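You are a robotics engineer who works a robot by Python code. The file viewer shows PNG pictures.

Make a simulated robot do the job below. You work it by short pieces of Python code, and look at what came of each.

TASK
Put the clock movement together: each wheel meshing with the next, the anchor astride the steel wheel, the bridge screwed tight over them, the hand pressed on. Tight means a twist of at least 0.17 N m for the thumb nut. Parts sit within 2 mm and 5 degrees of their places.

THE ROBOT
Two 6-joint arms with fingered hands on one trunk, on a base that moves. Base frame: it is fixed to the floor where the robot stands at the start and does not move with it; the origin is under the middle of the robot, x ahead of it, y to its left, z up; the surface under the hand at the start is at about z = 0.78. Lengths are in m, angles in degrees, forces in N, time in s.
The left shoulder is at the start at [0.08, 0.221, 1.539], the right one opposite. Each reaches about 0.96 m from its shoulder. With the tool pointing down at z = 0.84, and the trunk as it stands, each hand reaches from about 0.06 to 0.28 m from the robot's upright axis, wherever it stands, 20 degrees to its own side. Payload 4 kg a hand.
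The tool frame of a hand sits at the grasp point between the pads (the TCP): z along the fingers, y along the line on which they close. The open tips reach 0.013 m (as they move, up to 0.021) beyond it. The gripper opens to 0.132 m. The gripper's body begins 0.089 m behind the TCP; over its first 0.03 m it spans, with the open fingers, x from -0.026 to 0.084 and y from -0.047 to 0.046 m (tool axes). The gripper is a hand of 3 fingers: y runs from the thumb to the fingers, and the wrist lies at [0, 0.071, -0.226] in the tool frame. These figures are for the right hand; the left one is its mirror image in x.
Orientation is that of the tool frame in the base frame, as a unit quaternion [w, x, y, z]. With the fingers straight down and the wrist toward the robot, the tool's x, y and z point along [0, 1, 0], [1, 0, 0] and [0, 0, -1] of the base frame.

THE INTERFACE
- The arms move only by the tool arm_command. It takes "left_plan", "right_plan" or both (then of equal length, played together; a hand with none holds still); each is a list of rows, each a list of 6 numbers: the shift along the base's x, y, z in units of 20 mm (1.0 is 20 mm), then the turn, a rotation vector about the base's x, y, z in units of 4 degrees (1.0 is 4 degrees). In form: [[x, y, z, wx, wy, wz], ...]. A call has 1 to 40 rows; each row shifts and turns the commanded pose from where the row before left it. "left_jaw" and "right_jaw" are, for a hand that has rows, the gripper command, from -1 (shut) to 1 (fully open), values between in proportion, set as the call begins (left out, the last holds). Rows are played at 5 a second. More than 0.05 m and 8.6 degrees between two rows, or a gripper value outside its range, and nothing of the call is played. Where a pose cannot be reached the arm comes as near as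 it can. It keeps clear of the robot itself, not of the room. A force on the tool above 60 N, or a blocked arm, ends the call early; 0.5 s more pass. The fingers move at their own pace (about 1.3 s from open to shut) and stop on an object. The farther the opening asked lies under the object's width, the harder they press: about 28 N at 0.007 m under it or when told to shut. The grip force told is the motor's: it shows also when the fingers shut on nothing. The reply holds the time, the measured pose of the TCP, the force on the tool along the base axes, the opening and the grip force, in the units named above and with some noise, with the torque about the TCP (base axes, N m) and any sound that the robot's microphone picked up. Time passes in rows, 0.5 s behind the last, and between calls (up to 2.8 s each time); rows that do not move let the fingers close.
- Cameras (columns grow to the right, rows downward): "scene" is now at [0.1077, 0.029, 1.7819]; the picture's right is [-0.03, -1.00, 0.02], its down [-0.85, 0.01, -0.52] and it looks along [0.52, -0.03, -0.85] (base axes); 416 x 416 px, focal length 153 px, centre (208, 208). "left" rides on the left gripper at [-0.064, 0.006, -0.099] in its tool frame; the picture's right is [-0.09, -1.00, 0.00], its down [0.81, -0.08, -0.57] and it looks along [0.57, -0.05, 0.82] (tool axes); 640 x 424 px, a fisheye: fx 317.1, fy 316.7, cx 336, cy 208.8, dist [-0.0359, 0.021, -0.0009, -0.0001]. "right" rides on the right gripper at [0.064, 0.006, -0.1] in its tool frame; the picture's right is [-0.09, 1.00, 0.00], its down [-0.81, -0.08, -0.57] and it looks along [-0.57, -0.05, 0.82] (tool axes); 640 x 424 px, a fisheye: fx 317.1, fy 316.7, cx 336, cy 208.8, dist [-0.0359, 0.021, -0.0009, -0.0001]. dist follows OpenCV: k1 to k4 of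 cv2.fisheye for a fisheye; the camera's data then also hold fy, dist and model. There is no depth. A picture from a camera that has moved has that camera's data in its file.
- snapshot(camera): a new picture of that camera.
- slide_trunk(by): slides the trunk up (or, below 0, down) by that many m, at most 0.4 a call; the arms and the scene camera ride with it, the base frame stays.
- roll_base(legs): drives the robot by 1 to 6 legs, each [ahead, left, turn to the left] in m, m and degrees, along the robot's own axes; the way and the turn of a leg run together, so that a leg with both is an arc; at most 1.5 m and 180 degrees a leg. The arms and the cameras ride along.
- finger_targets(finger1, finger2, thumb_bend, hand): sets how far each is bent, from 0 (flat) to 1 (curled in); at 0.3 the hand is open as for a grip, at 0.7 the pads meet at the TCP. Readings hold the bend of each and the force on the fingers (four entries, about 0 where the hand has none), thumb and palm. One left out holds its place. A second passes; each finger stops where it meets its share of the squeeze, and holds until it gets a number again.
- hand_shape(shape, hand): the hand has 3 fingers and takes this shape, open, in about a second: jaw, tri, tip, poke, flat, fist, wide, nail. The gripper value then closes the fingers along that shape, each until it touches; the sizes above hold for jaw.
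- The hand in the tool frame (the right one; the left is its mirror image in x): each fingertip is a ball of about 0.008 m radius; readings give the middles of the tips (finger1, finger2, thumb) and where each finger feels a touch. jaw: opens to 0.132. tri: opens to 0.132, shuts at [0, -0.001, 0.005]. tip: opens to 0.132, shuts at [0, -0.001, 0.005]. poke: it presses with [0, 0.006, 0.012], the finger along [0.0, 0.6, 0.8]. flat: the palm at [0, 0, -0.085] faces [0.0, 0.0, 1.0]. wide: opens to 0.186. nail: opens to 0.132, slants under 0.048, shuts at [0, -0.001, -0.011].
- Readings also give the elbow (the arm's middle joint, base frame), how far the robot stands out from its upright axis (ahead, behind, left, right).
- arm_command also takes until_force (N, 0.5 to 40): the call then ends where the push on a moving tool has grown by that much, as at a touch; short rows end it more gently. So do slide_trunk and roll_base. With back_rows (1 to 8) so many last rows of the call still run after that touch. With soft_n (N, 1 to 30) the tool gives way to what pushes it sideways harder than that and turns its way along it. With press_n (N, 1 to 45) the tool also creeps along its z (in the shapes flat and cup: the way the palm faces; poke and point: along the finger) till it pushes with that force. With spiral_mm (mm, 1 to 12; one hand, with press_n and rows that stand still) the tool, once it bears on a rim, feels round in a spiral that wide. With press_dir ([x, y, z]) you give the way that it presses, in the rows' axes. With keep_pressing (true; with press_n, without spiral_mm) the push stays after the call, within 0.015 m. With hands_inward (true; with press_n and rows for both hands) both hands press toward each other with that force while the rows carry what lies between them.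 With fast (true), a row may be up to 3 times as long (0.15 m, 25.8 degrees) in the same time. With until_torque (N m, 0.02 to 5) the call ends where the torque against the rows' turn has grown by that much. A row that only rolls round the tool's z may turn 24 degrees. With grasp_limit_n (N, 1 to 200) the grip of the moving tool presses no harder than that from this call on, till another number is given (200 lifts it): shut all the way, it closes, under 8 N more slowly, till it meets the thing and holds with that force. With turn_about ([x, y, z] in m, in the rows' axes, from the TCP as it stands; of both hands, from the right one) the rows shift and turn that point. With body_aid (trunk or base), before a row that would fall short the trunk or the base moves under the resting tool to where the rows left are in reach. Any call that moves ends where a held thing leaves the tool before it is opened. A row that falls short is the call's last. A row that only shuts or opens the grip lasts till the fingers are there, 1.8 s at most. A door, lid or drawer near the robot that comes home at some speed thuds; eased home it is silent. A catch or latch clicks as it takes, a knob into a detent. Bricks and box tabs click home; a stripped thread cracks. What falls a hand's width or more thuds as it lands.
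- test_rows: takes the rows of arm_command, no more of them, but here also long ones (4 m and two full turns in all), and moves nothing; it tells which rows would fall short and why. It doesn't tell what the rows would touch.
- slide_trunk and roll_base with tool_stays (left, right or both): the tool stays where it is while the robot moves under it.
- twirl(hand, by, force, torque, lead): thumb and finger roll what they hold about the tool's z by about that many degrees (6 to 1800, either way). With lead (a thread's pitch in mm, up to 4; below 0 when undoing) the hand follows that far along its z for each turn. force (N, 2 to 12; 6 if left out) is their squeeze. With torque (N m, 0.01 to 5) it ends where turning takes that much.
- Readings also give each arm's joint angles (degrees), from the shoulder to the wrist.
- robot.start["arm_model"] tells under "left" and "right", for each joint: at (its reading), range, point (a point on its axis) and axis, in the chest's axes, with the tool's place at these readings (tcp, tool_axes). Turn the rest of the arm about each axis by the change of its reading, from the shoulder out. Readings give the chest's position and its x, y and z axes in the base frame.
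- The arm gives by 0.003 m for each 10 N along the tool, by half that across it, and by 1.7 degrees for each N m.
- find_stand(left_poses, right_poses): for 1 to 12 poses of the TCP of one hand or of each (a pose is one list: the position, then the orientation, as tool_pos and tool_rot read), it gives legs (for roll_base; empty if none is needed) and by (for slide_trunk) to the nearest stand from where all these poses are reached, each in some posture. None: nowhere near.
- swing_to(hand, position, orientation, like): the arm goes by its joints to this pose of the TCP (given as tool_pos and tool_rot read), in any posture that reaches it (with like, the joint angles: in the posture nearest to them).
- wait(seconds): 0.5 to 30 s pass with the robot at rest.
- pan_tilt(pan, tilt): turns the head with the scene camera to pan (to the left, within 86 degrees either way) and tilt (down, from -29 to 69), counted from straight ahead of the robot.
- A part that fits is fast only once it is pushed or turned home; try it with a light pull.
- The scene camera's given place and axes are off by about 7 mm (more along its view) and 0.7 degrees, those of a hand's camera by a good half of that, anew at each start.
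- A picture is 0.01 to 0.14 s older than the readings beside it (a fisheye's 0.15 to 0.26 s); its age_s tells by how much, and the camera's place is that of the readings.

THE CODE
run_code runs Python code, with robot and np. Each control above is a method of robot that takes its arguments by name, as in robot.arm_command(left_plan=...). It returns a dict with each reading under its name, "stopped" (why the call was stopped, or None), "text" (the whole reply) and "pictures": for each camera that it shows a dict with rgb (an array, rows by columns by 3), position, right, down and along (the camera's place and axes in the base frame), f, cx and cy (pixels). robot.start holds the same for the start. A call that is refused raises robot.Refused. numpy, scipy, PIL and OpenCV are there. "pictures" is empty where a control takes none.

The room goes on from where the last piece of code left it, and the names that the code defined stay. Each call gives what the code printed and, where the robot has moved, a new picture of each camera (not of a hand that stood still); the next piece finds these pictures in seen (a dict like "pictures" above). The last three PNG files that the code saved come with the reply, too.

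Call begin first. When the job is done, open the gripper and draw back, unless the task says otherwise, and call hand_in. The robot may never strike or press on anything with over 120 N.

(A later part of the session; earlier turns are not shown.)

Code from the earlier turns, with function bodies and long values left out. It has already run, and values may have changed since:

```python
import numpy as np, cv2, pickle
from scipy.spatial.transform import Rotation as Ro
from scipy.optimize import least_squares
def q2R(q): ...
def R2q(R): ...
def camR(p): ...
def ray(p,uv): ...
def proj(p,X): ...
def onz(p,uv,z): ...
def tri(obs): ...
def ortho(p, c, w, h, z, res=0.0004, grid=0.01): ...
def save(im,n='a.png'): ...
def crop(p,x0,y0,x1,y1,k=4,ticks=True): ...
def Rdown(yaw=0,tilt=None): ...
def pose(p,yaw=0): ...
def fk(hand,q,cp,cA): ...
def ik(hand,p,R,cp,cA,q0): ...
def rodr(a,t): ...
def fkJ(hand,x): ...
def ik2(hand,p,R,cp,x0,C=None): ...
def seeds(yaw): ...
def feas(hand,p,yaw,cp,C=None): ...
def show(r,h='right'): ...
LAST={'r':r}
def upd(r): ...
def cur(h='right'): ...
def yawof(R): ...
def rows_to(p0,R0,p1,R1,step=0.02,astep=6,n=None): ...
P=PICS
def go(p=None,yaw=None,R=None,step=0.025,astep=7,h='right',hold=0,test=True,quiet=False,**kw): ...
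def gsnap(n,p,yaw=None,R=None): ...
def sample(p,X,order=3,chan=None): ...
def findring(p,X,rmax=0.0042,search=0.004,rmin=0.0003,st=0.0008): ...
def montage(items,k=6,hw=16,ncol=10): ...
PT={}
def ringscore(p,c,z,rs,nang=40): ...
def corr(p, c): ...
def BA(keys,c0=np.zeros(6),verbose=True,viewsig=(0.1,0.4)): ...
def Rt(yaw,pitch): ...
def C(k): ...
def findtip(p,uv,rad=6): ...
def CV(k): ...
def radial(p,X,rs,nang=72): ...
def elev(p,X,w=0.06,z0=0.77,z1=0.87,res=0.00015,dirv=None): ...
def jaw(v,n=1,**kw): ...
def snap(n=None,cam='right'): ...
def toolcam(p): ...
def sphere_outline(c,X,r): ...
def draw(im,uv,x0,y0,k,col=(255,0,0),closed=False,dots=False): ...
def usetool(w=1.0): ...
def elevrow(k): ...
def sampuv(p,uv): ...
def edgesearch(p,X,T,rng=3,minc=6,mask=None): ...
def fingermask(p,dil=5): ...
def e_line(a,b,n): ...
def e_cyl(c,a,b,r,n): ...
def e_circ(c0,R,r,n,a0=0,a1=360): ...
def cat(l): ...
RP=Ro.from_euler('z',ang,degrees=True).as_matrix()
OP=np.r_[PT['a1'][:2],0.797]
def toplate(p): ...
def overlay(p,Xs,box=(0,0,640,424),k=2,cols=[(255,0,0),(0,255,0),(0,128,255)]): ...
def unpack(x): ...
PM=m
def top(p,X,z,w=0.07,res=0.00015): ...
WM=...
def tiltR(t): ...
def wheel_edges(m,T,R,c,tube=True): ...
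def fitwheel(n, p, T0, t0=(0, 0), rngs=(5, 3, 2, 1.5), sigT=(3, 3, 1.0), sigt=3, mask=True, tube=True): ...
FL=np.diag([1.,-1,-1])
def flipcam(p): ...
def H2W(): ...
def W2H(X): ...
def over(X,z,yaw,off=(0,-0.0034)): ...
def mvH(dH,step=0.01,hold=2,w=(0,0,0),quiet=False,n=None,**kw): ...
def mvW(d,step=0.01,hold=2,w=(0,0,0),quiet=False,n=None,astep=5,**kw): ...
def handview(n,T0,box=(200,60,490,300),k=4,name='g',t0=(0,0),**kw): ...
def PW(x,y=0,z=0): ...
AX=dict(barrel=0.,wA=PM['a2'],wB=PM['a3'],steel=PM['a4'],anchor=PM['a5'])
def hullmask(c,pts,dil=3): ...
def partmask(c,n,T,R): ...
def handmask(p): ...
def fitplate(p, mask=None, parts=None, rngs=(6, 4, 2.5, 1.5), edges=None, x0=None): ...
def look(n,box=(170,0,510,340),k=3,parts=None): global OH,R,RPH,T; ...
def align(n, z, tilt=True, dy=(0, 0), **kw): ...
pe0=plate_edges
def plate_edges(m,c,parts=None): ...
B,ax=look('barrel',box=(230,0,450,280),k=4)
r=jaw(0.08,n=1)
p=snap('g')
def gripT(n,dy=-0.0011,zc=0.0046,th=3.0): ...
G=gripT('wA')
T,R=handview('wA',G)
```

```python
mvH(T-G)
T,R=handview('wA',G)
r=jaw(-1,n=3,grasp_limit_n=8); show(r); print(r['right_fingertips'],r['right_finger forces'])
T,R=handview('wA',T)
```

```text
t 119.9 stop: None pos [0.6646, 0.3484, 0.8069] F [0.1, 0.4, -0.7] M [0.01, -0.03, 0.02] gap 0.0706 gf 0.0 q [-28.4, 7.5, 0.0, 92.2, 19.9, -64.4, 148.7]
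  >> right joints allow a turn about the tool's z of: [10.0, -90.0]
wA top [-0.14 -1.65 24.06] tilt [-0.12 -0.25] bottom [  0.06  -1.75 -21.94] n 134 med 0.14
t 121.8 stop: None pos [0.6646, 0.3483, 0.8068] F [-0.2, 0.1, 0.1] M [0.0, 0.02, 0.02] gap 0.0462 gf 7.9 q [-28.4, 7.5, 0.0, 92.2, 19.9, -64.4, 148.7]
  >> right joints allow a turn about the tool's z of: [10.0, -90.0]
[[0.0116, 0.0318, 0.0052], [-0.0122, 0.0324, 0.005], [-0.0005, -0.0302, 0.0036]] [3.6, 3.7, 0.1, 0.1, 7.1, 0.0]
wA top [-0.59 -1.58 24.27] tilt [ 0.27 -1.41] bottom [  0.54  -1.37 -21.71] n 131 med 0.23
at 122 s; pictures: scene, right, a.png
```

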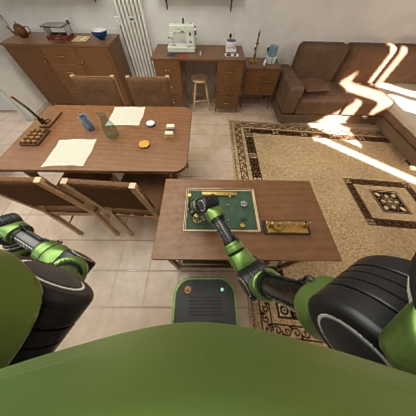

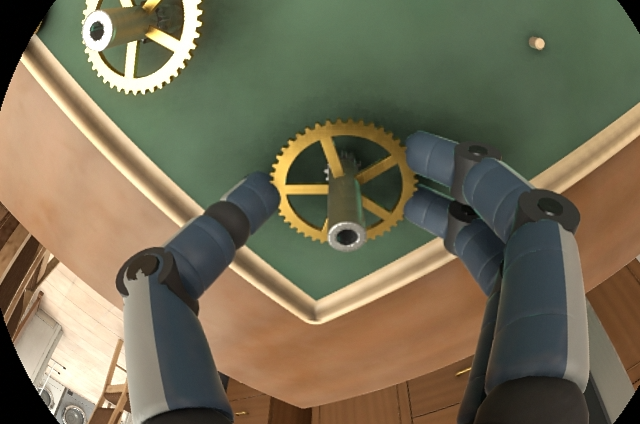

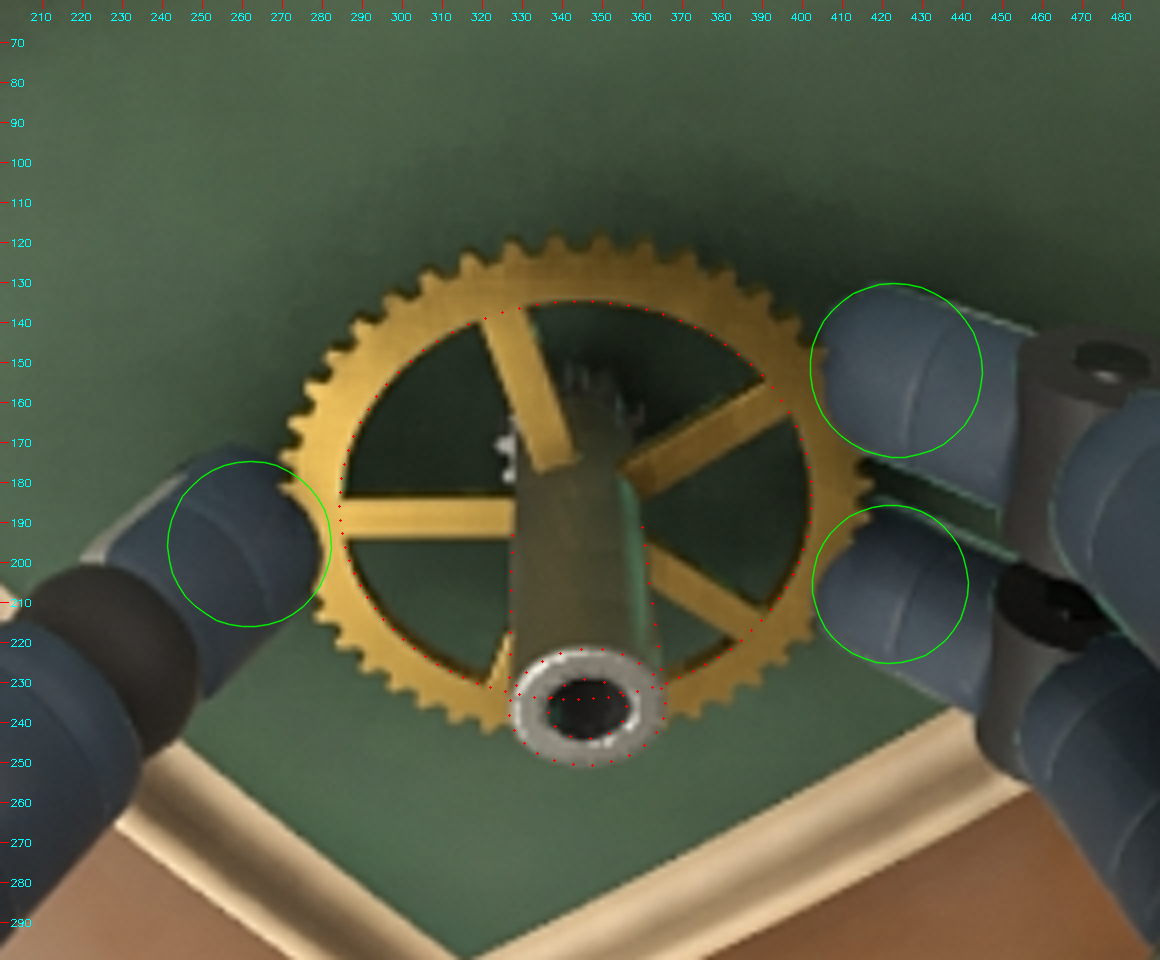

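```python
mvW([0,0,0.008],step=0.003,hold=2)
mvW([0,0,0.022],step=0.006,hold=2)
T,R=handview('wA',T)
mvW([0,0,0.07],step=0.02,hold=2)
T,R=handview('wA',T); print(LAST['r']['right_finger forces'])
```

```text
t 123.6 stop: None pos [0.6638, 0.3493, 0.8162] F [-0.4, -0.1, -1.6] M [-0.02, 0.0, 0.0] gap 0.0462 gf 8.1 q [-28.4, 7.5, 0.0, 93.8, 19.6, -65.8, 149.3]
  >> right joints allow a turn about the tool's z of: [10.0, -90.0]
t 124.8 stop: None pos [0.6639, 0.3486, 0.8364] F [-0.5, 0.5, -0.3] M [0.0, 0.0, 0.01] gap 0.0462 gf 7.8 q [-28.4, 7.7, 0.0, 97.0, 19.1, -69.1, 150.5]
  >> right joints allow a turn about the tool's z of: [10.0, -80.0]
wA top [-0.68 -1.65 24.3 ] tilt [ 0.36 -1.69] bottom [  0.67  -1.36 -21.68] n 131 med 0.19
t 126.1 stop: None pos [0.6641, 0.3486, 0.9073] F [-0.8, -0.3, -0.4] M [0.04, 0.0, 0.02] gap 0.0462 gf 8.3 q [-28.3, 10.3, 0.0, 105.8, 18.1, -79.8, 154.2]
  >> right joints allow a turn about the tool's z of: [10.0, -70.0]
wA top [-0.64 -1.61 24.31] tilt [ 0.32 -1.66] bottom [  0.7   -1.36 -21.67] n 133 med 0.2
[3.6, 3.8, 0.1, 0.0, 7.2, 0.0]
at 126 s; pictures: scene, right, a.png
```

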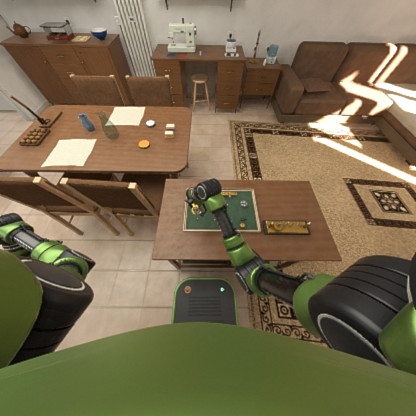

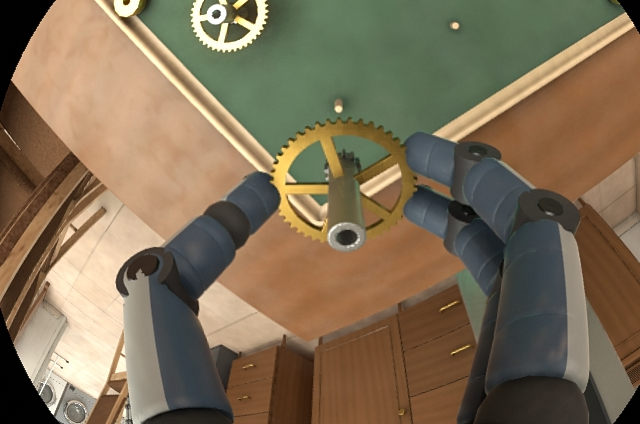

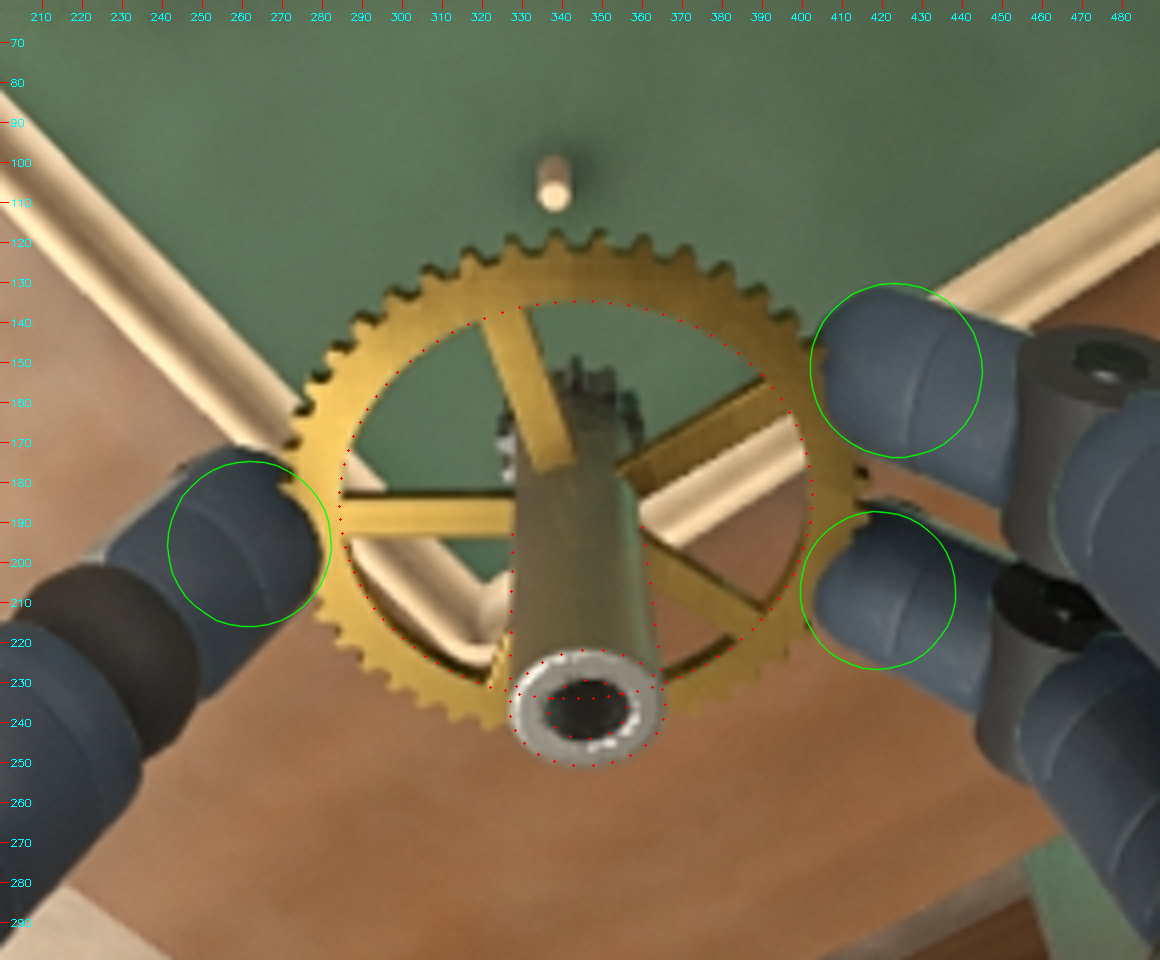

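```python
PLACED=['barrel']
def placedmask(p):
    c=flipcam(p); RH=p['tR']@FL; m=np.zeros(p['rgb'].shape[:2],bool)
    for n in PLACED: m|=partmask(c,n,RH.T@(PW(AX[n],0,46)-p['tp']),RH.T@RP)
    return m
def look(n,box=(210,0,470,300),k=4,parts=None,refit=True):
    global T,R,OH,RPH
    p=snap('g'); tl=np.degrees(Ro.from_matrix(R).as_rotvec()[:2]); T1,R1=T,R
    T,R,X,c=fitwheel(n,p,T,tl,rngs=(3,2,1.5),sigt=1.0)
    if not refit: T,R=T1,R1
    mk=partmask(c,n,T,R)|placedmask(p)
    OH,RPH,Y=fitplate(p,mk,[i for i in range(1,6) if i>len(PLACED)] if parts is None else parts)
    B=RPH.T@(T-R[:,2]*0.046-OH)*1000; ax=RPH.T@R[:,2]
    print('bottom in plate frame',(B-[AX[n],0,0]).round(2),'lean deg',np.degrees(ax[:2]).round(2))
    save(overlay(c,[X,Y],box,k)); return B,ax
def hover(n,z,yaw=-192):
    B=T-R[:,2]*0.046; RH=Rdown(yaw)@FL; return go(PW(AX[n],0,z)-RH@B,yaw,hold=2)
go([0.60,0.10,0.91],-165)
hover('wA',84)
B,ax=look('wA')
align('wA',66,step=0.006)
B,ax=look('wA')
```

```text
t 128.8 stop: None pos [0.5999, 0.0986, 0.9103] F [0.1, 1.1, -0.9] M [0.0, -0.01, 0.01] gap 0.0462 gf 8.2 q [4.0, -1.8, 0.0, 120.8, 19.3, -83.6, 153.2]
  >> right joints allow a turn about the tool's z of: [10.0, -60.0]
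t 132.1 stop: None pos [0.5164, -0.1201, 0.9019] F [-0.1, 0.4, -0.6] M [0.01, 0.01, 0.02] gap 0.0463 gf 7.4 q [37.1, 1.9, 0.0, 115.1, 23.0, -83.5, 147.3]
  >> right joints allow a turn about the tool's z of: [20.0, -60.0]
wA top [-1.33 -0.72 23.49] tilt [ 0.14 -2.22] bottom [  0.45  -0.61 -22.48] n 86 med 0.45
plate d [-0.05 -1.24  0.02 -1.61 -0.58 -1.23] sd [0.1  0.28 0.1  0.32 0.18 0.42] n 118 med 0.17
bottom in plate frame [-1.24  0.76 83.62] lean deg [-1.06 -0.29]
t 133.3 stop: None pos [0.5154, -0.1245, 0.8832] F [-0.3, -0.2, -1.1] M [0.04, -0.02, -0.01] gap 0.0463 gf 7.7 q [37.9, 1.6, 0.0, 112.3, 24.2, -81.5, 145.9]
  >> right joints allow a turn about the tool's z of: [20.0, -60.0]
wA top [-2.75  0.28 24.47] tilt [-1.67 -5.72] bottom [  1.83  -1.05 -21.28] n 128 med 0.17
plate d [-0.11 -0.17  0.1   1.16  0.61 -1.32] sd [0.1  0.15 0.06 0.12 0.12 0.23] n 153 med 0.34
bottom in plate frame [ 1.93 -0.97 66.23] lean deg [-4.59  1.62]
at 133 s; pictures: scene, right, a.png
```

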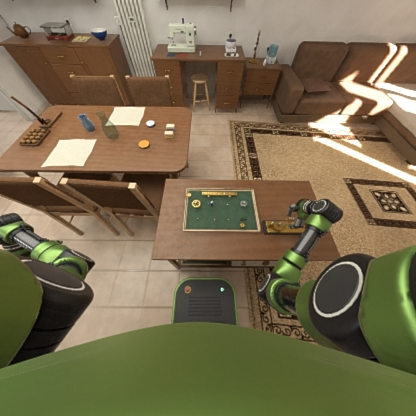

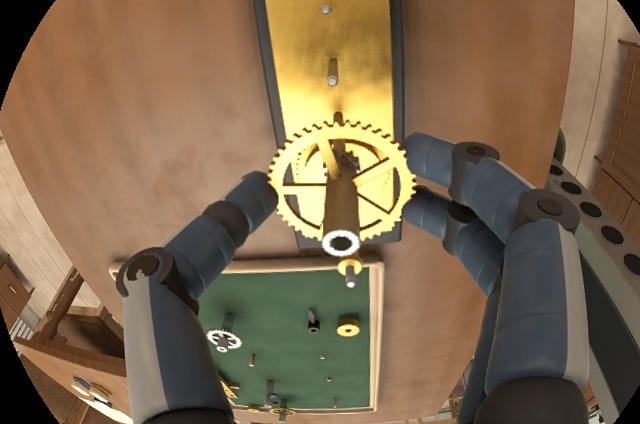

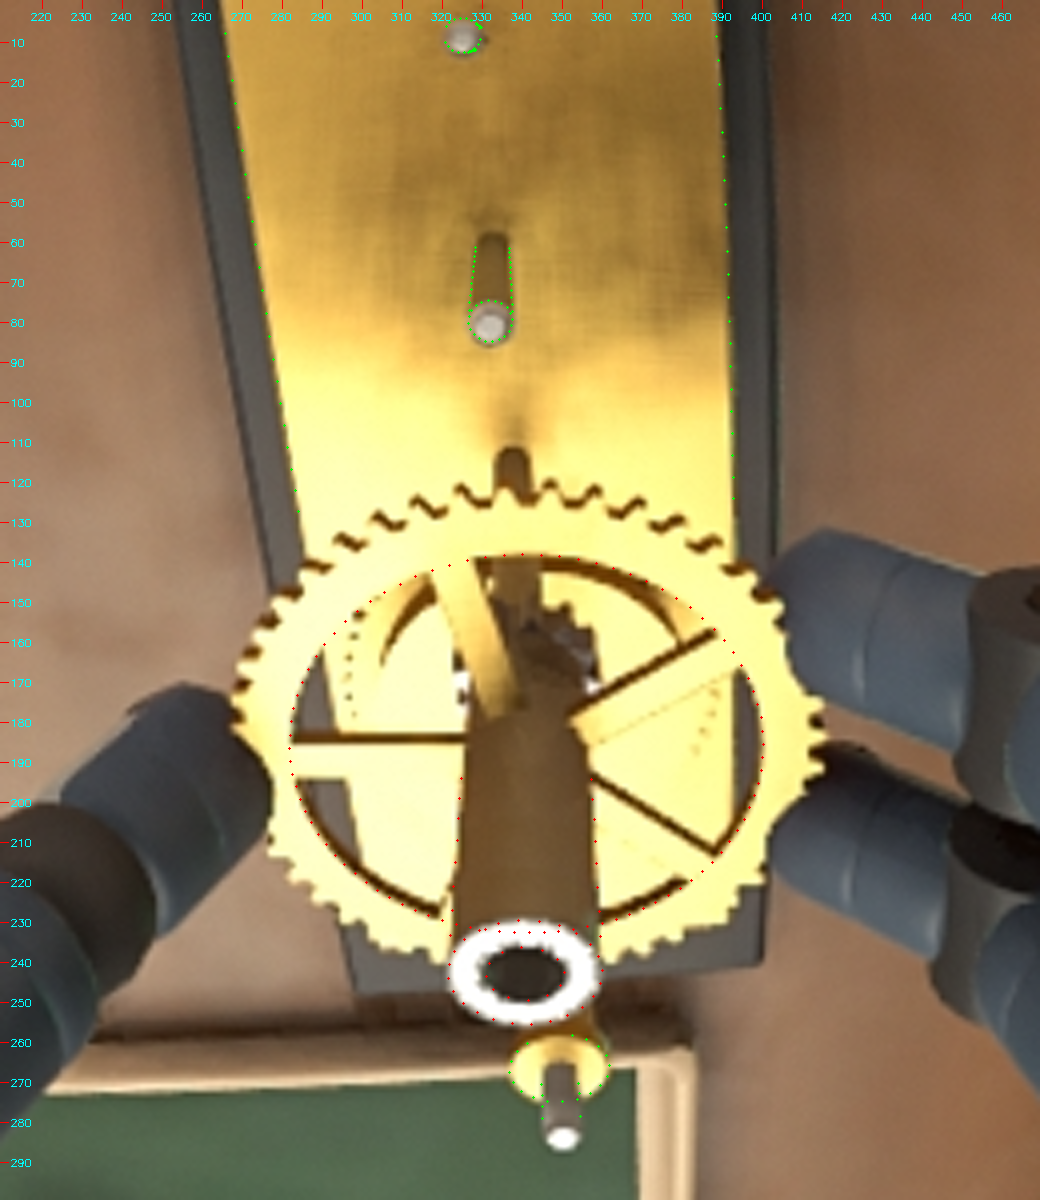

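```python
B,ax=look('wA')
align('wA',65,step=0.006)
B,ax=look('wA'); print(LAST['r']['right_finger forces'],LAST['r']['right_fingertips'])
```

```text
wA top [-2.78  0.3  24.45] tilt [-1.7  -5.76] bottom [  1.83  -1.06 -21.3 ] n 130 med 0.18
plate d [-0.14 -0.18  0.11  1.16  0.64 -1.3 ] sd [0.11 0.14 0.06 0.12 0.12 0.23] n 155 med 0.33
bottom in plate frame [ 1.92 -1.01 66.18] lean deg [-4.62  1.63]
t 134.0 stop: None pos [0.5152, -0.1222, 0.8823] F [0.0, 1.1, 0.4] M [-0.04, 0.01, 0.03] gap 0.0439 gf 7.9 q [40.6, 2.3, 0.0, 110.7, 29.6, -82.6, 145.7]
  >> right joints allow a turn about the tool's z of: [20.0, -60.0]
wA top [-3.58  0.82 24.38] tilt [-1.14 -5.4 ] bottom [  0.75  -0.09 -21.41] n 56 med 0.52
plate d [ 0.16 -0.07  0.07 -0.64 -0.52 -1.7 ] sd [0.11 0.18 0.09 0.13 0.14 0.28] n 107 med 0.21
bottom in plate frame [-1.14  0.92 65.57] lean deg [ 0.3  -0.32]
[0.6, 5.4, 0.0, 0.0, 5.9, 0.0] [[0.0113, 0.0272, 0.0036], [-0.0126, 0.0313, 0.0051], [0.0005, -0.0296, 0.0037]]
at 134 s; pictures: scene, right, a.png
```

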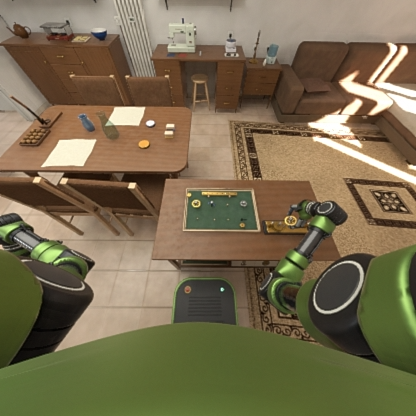

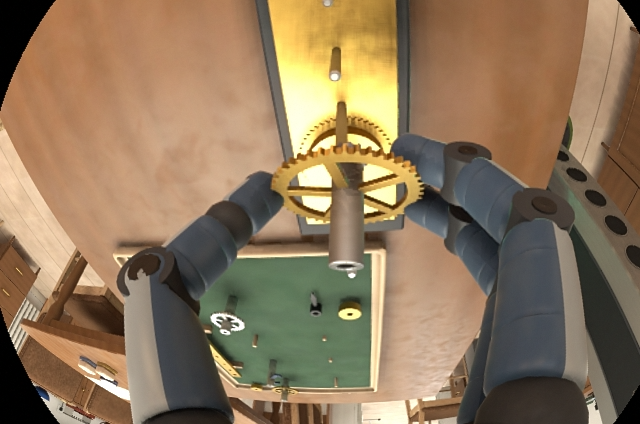

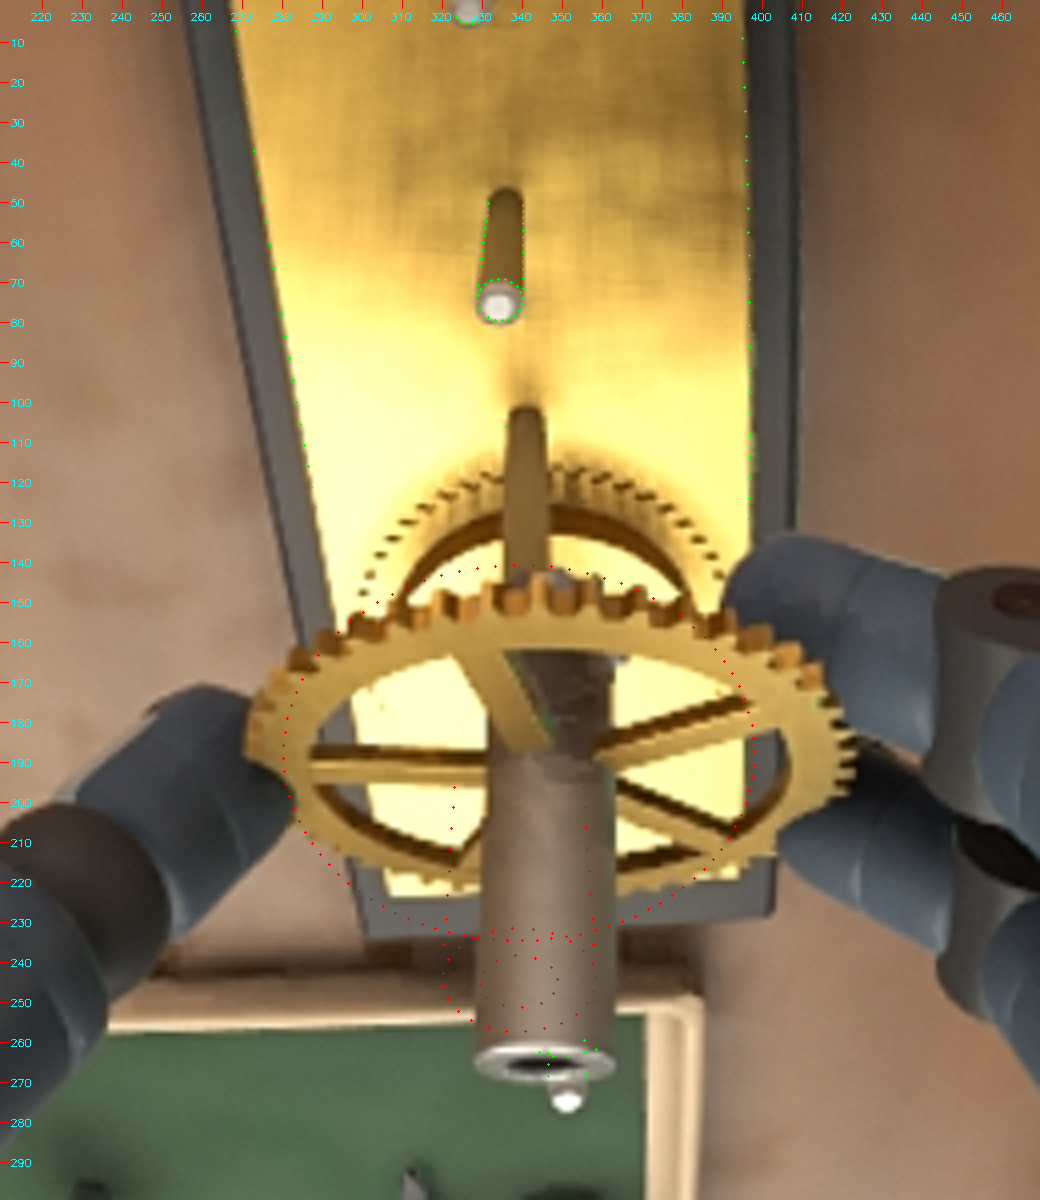

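```python
p=snap('tilted'); c=flipcam(p)
rim=np.array([(287,191),(295,178),(320,165.5),(345,162),(375,164.5),(397,172),(407.5,186),(402,199),(385,210.5),(320,215),(298,205)])
def f(x):
    T=x[:3]/1000; R=tiltR(x[3:5]); uv=proj(c,e_circ(T-R[:,2]*WM['wA']['dz']/1000,R,0.0219,720)[0])
    return np.r_[(proj(c,T)[0]-[345.7,265.5])*2,[np.linalg.norm(uv-q,axis=1).min() for q in rim]]
r=least_squares(f,[-14,-2,20,0,-30],diff_step=1e-3); print(r.x,r.fun.round(1))
T,R,X,c=fitwheel('wA',p,r.x[:3]/1000,r.x[3:],rngs=(3,2,1.5),sigT=(3,3,3),sigt=5)
im=overlay(c,[X],(230,100,470,300),5)
for Y in p['tips']: draw(im,sphere_outline(c,FL@Y,0.008),230,100,5,(0,255,0))
save(im)
Cw=T-R[:,2]*(WM['wA']['dz']+1.5)/1000
print('tips in wheel frame',[(R.T@(FL@Y-Cw)*1000).round(1) for Y in p['tips']])
print(np.abs(p['rgb'].astype(int)-P['g']['rgb']).mean())
```

```text
[-13.6821  -0.6871  23.3555  -4.046  -31.1709] [ 1.4 -0.7  1.   2.3  0.6  0.1  0.8  1.9  0.6  1.4  0.4  1.   0.7]
wA top [-13.52  -0.48  23.68] tilt [ -4.61 -29.55] bottom [  9.14  -4.02 -16.19] n 128 med 0.22
tips in wheel frame [array([  7.6, -24. , -10.3]), array([-14. , -28.5,  -0.1]), array([-0.7, 32.4, -0.7])]
5.926400353773585
at 134 s; pictures: a.png
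```

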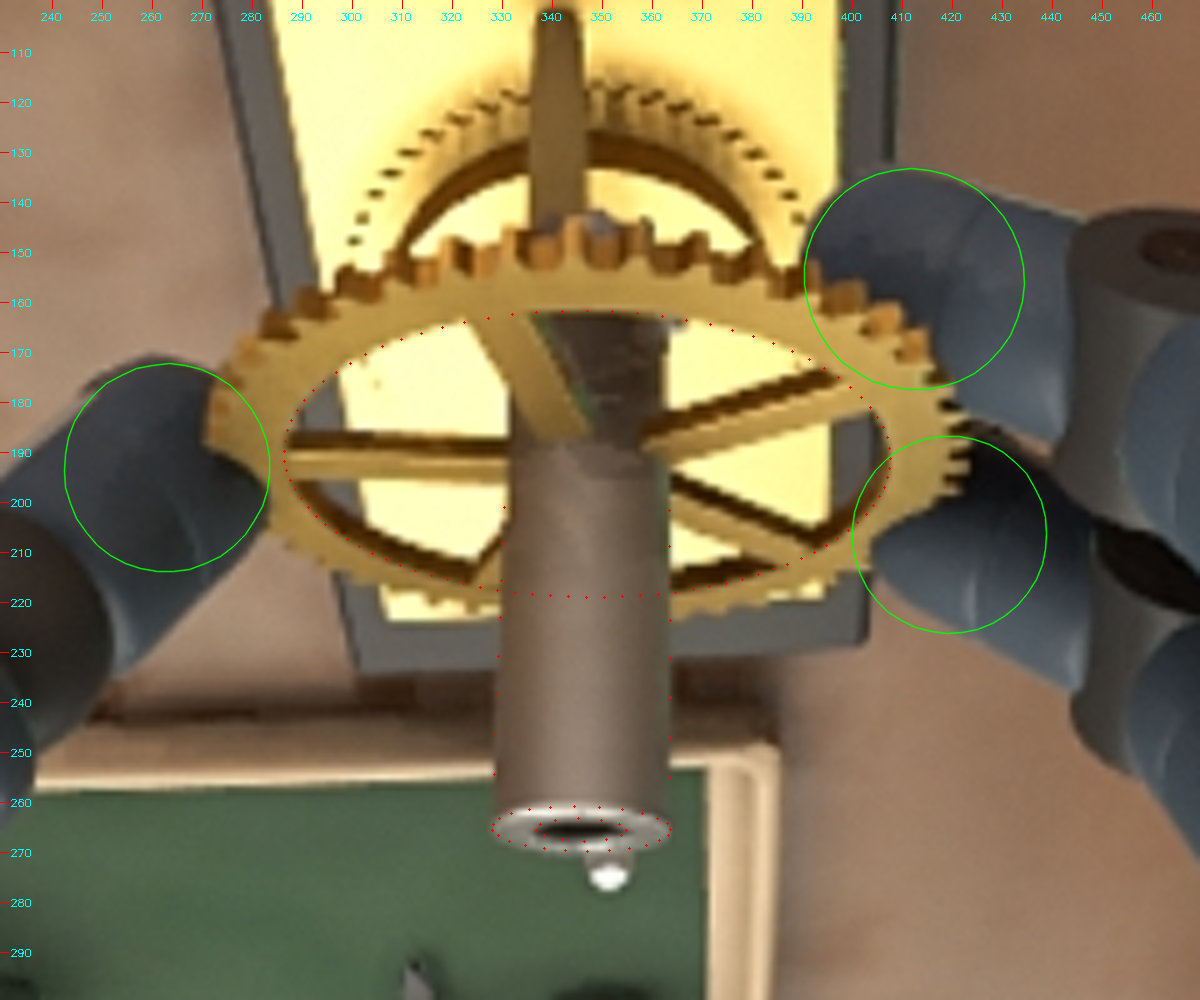

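```python
OH,RPH,Y=fitplate(p,partmask(c,'wA',T,R)|placedmask(p),[2,3,4,5])
def alignrows(n,z,nrow,dy=(0,0)):
    # rows that turn about the tube's bottom while that goes straight to its aim
    tp,RH=H2W(); B=T-R[:,2]*0.046; A=OH+RPH@np.array([AX[n]+dy[0],dy[1],z])/1000
    w=np.cross(R[:,2],RPH[:,2]); w=w/np.linalg.norm(w)*np.arcsin(np.linalg.norm(w))
    pos=[B+(A-B)*k/nrow-Ro.from_rotvec(w*k/nrow).as_matrix()@B for k in range(nrow+1)]
    return [list(map(float,np.r_[RH@(pos[k+1]-pos[k])/0.02,np.degrees(RH@w)/nrow/4])) for k in range(nrow)]
rows=alignrows('wA',67,7); print(np.round(rows[0],2),RPH.T@(T-R[:,2]*0.046-OH)*1000)
t=robot.test_rows(right_plan=rows+[[0,0,-1.5,0,0,0]]); print(t['text'])
if 'every row' in t['text']:
    r=upd(robot.arm_command(right_plan=rows+[[0]*6])); show(r); print(r['right_finger forces'],r['right_fingertips'])
    B,ax=look('wA',box=(210,40,470,320))
```

```text
plate d [ 0.1  -0.13 -0.04 -0.68 -0.38 -1.8 ] sd [0.11 0.29 0.11 0.18 0.17 0.32] n 102 med 0.22
[ 0.02  0.    0.    0.81 -0.28  0.  ] [45.004  -3.172  69.9001]
every row is in reach
right fingertips at the last pose, as now bent (base frame): [[0.49, -0.126, 0.841], [0.49, -0.103, 0.851], [0.548, -0.128, 0.851]]
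t 135.8 stop: None pos [0.5181, -0.1236, 0.8814] F [-0.4, -0.7, 0.1] M [0.05, 0.02, -0.02] gap 0.0438 gf 7.8 q [50.0, 9.4, 0.0, 96.4, 50.4, -89.9, 148.6]
  >> right joints allow a turn about the tool's z of: [20.0, -50.0]
[0.5, 6.2, 0.1, 0.1, 6.3, 0.0] [[0.0124, 0.0265, 0.0038], [-0.0126, 0.0313, 0.0051], [0.0005, -0.0296, 0.0037]]
wA top [-13.     0.21  23.81] tilt [ -5.32 -28.25] bottom [  8.74  -3.89 -16.52] n 127 med 0.21
plate d [ 0.25  0.12  0.01  0.34 -0.19 -0.7 ] sd [0.09 0.29 0.16 0.12 0.19 0.32] n 65 med 0.11
bottom in plate frame [-0.25  0.78 66.26] lean deg [0.94 0.84]
at 136 s; pictures: scene, right, a.png
```

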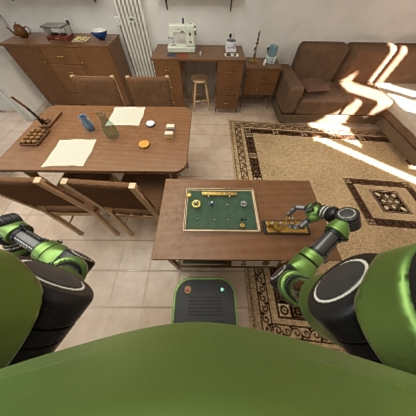

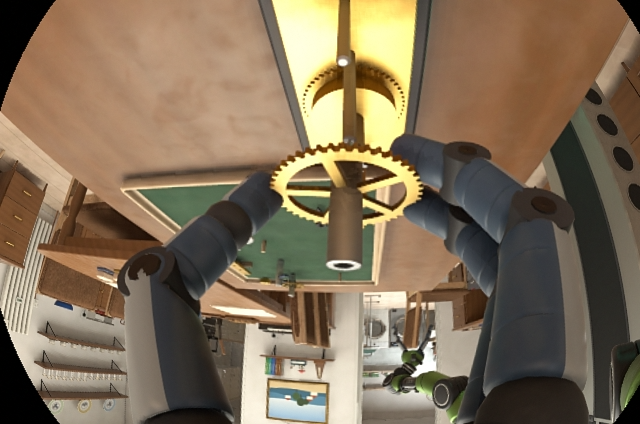

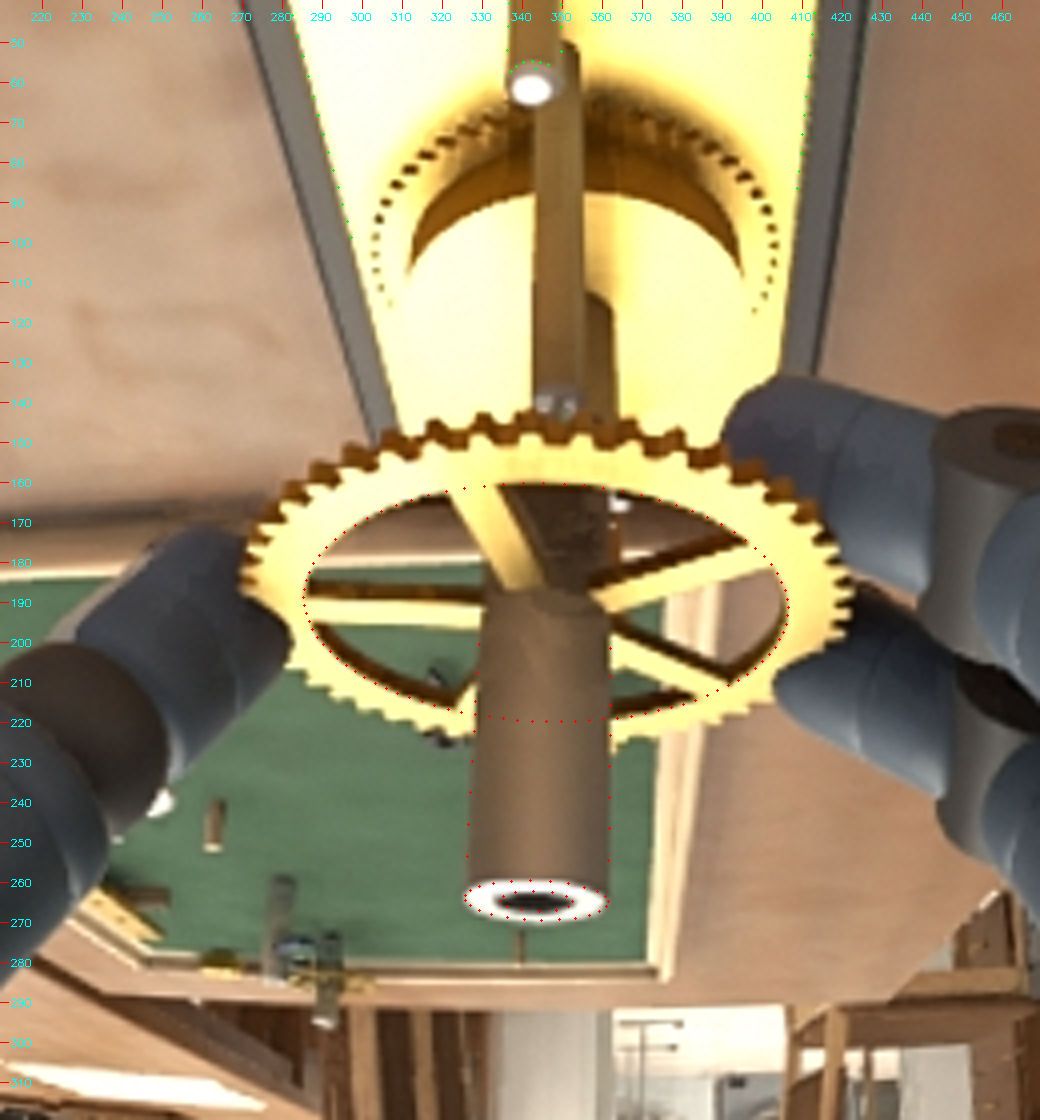

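```python
align('wA',63.5,hold=1)
B,ax=look('wA',box=(210,40,470,320))
e=B[:2]-[AX['wA'],0]
if np.abs(e).max()<0.7:
    r=mvW(RP@np.array([0,0,-0.006]),step=0.0012,hold=0,until_force=2.5)
    B,ax=look('wA',box=(210,40,470,320)); print(r['right_finger forces'])
```

```text
t 136.4 stop: None pos [0.5163, -0.122, 0.8795] F [-0.8, 0.8, -1.0] M [-0.01, 0.0, 0.0] gap 0.0438 gf 8.2 q [50.1, 8.8, 0.0, 96.7, 50.5, -89.2, 147.7]
  >> right joints allow a turn about the tool's z of: [20.0, -50.0]
wA top [-12.91   0.2   23.93] tilt [ -5.3  -28.22] bottom [  8.81  -3.88 -16.41] n 128 med 0.2
plate d [ 0.46  0.05  0.2   0.92 -2.03 -0.54] sd [0.12 0.24 0.18 0.45 0.25 0.37] n 63 med 0.11
bottom in plate frame [-1.71  0.66 64.69] lean deg [0.44 0.37]
at 136 s; pictures: scene, a.png
```

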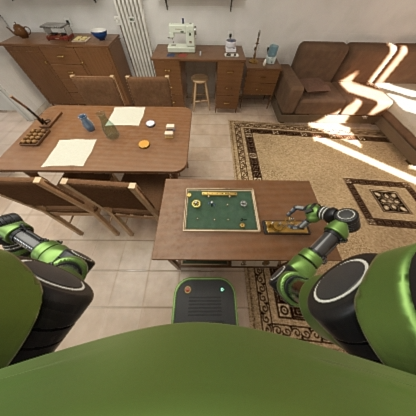

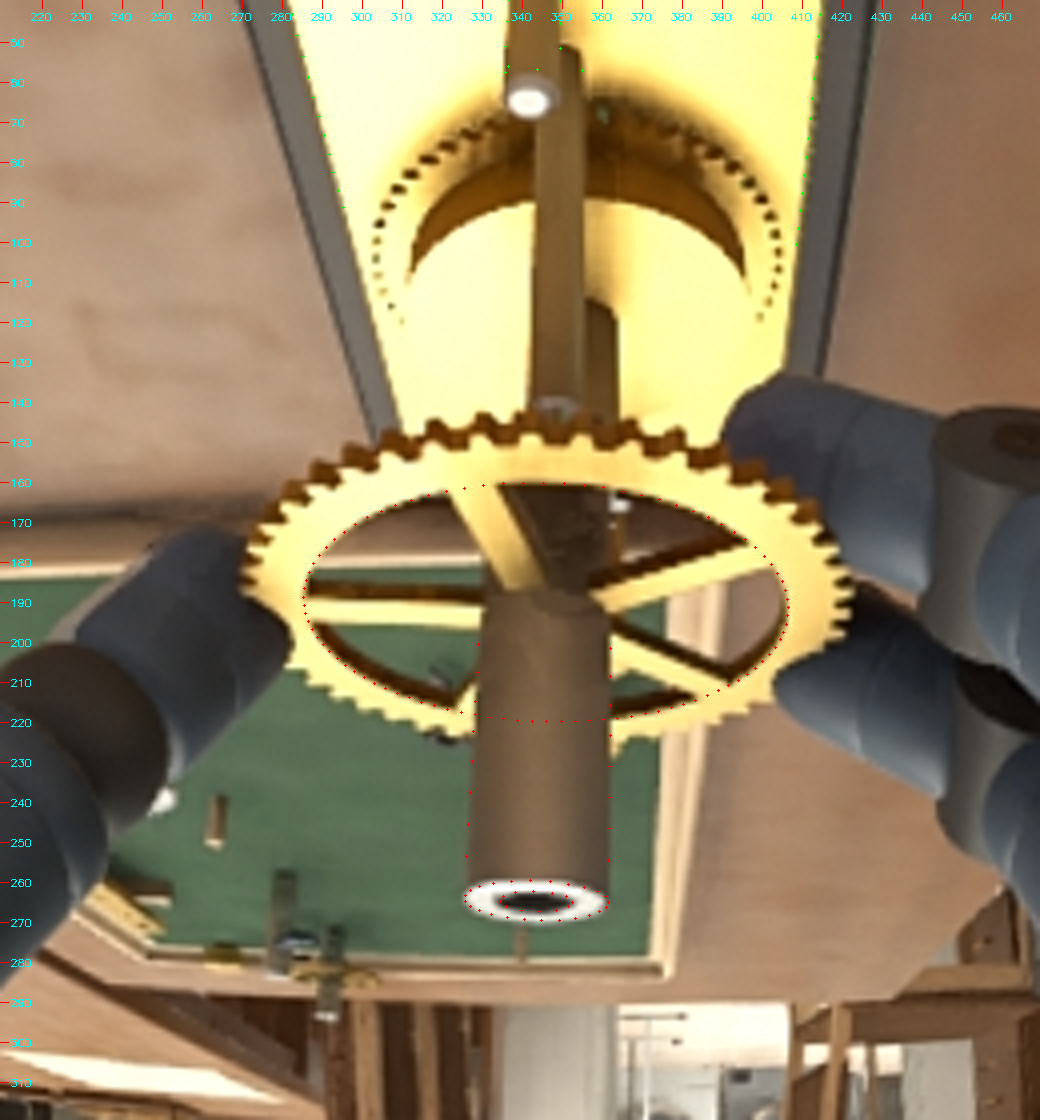

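```python
p=snap('g')
def edges2(cp):
    L=[pe0(PM,cp,[2,3,4,5])]
    for i in (2,3,4,5):
        x=PM['a%d'%i]/1000; h=(PM['h2'] if i==2 else PM['h1'])/1000; r_=PM['r%d'%i]/1000
        az=np.degrees(np.arctan2(cp[1],cp[0]-x))
        L.append(e_circ(np.array([x,0,0]),np.eye(3),r_,8,az-60,az+60))
        L.append(e_circ(np.array([x,0,h-0.0015]),np.eye(3),r_,10,az-70,az+70))
    L.append(e_circ(np.array([0,0,0.015]),np.eye(3),0.025,30,-50,50))
    return cat(L)
c=flipcam(p)
OH,RPH,Y=fitplate(p,partmask(c,'wA',T,R),edges=edges2,rngs=(6,4,3,2,1.5))
B=RPH.T@(T-R[:,2]*0.046-OH)*1000; print(B-[AX['wA'],0,0])
Xa=OH+edges2(RPH.T@(c['position']-OH))[0]@RPH.T
save(overlay(c,[Xa,e_circ(T-R[:,2]*0.046,R,0.003,20)[0]],(290,0,410,180),7))
```

```text
plate d [ 0.16 -1.87  0.27 -2.74 -1.65 -2.26] sd [0.09 0.13 0.11 0.13 0.14 0.32] n 147 med 0.27
[ 1.7129  0.3212 64.3126]
at 136 s; pictures: a.png
```

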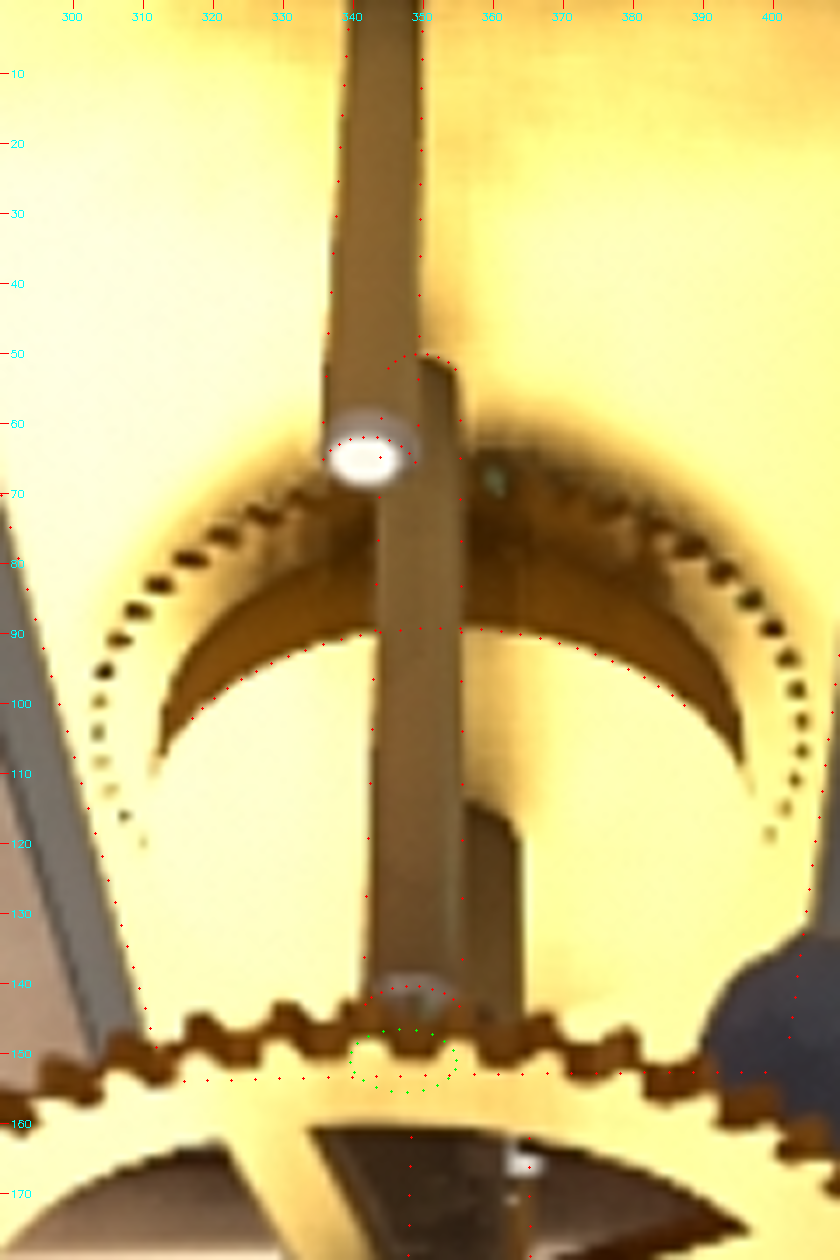

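```python
def fitplate(p,mask=None,parts=None,rngs=(6,4,2.5,1.5),edges=None,x0=None,pts=(),sr=0.25):
    edges=edges or (lambda cpos: plate_edges(PM,cpos,parts))
    c=flipcam(p); RH=p['tR']@FL; O0=RH.T@(OP-p['tp']); R0=RH.T@RP
    mk=handmask(p); mk=mk if mask is None else mk|mask
    def cam(x):
        q=dict(c); D=Ro.from_rotvec(np.radians(x[:3])).as_matrix(); R=D@R0; O=D@O0+x[3:]/1000
        q['position']=R.T@(c['position']-O); q['right'],q['down'],q['along']=(R.T@camR(c)).T; return q,O,R
    x=np.zeros(6) if x0 is None else np.array(x0,float)
    def pres(x): return np.concatenate([(proj(cam(x)[0],np.array(X)/1000)[0]-uv)/0.15 for X,uv in pts]+[np.zeros(0)])
    if len(pts): x=least_squares(lambda x:np.r_[pres(x),x[:3]/sr,x[3:]/1.2],x).x
    for rng in rngs:
        q=cam(x)[0]; X,Tg=edges(q['position']); E=edgesearch(q,X,Tg,rng=rng,mask=mk)
        sc=1.2 if rng<3 else 3
        rob=lambda e: np.sign(e)*sc*np.sqrt(np.log1p((e/sc)**2))
        f=lambda x: np.r_[rob(((proj(cam(x)[0],X)-E[0])*E[1]).sum(1)*E[2]/0.8),pres(x),x[:3]/sr,x[3:]/1.2]
        r=least_squares(f,x,max_nfev=20); x=r.x
    q,O,R=cam(x); sd=np.sqrt(np.diag(np.linalg.inv(r.jac.T@r.jac)))
    print('plate d',x.round(2),'sd',sd.round(2),'n',E[2].sum(),'med',round(np.median(np.abs(r.fun[:len(X)][E[2]]))*0.8,2),(pres(x)*0.15).round(2))
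    return O,R,O+X[E[2]]@R.T
def edges2(cp):
    L=[pe0(PM,cp,[2,3,4,5])]
    for i in (2,3,4,5):
        x=PM['a%d'%i]/1000; r_=PM['r%d'%i]/1000; az=np.degrees(np.arctan2(cp[1],cp[0]-x))
        L.append(e_circ(np.array([x,0,0]),np.eye(3),r_,8,az-60,az+60))
    L.append(e_circ(np.array([0,0,0.015]),np.eye(3),0.025,30,-50,50))
    return cat(L)
uv3=findtip(p,(341.7,65),3); print(uv3)
OH,RPH,Y=fitplate(p,partmask(c,'wA',T,R),edges=edges2,rngs=(4,3,2,1.5),pts=[((PM['a3'],0,52.6),np.array([341.7,65.0]))])
B=RPH.T@(T-R[:,2]*0.046-OH)*1000; print(B-[AX['wA'],0,0])
Xa=OH+edges2(RPH.T@(c['position']-OH))[0]@RPH.T
tips=np.vstack([e_circ(OH+RPH@np.array([PM['a%d'%i],0,h-1.2])/1000,RPH,PM['r%d'%i]/1000,24)[0] for i,h in((2,61.4),(3,52.6))])
save(overlay(c,[Xa,e_circ(T-R[:,2]*0.046,R,0.003,20)[0],tips],(290,0,410,180),7))
```

```text
[341.6689  65.1778]
plate d [ 0.17 -0.2   0.18 -0.79 -1.64 -1.51] sd [0.06 0.09 0.1  0.08 0.1  0.31] n 136 med 0.15 [ 0.11 -0.03]
[ 0.1614  0.3151 64.6821]
at 136 s; pictures: a.png
```

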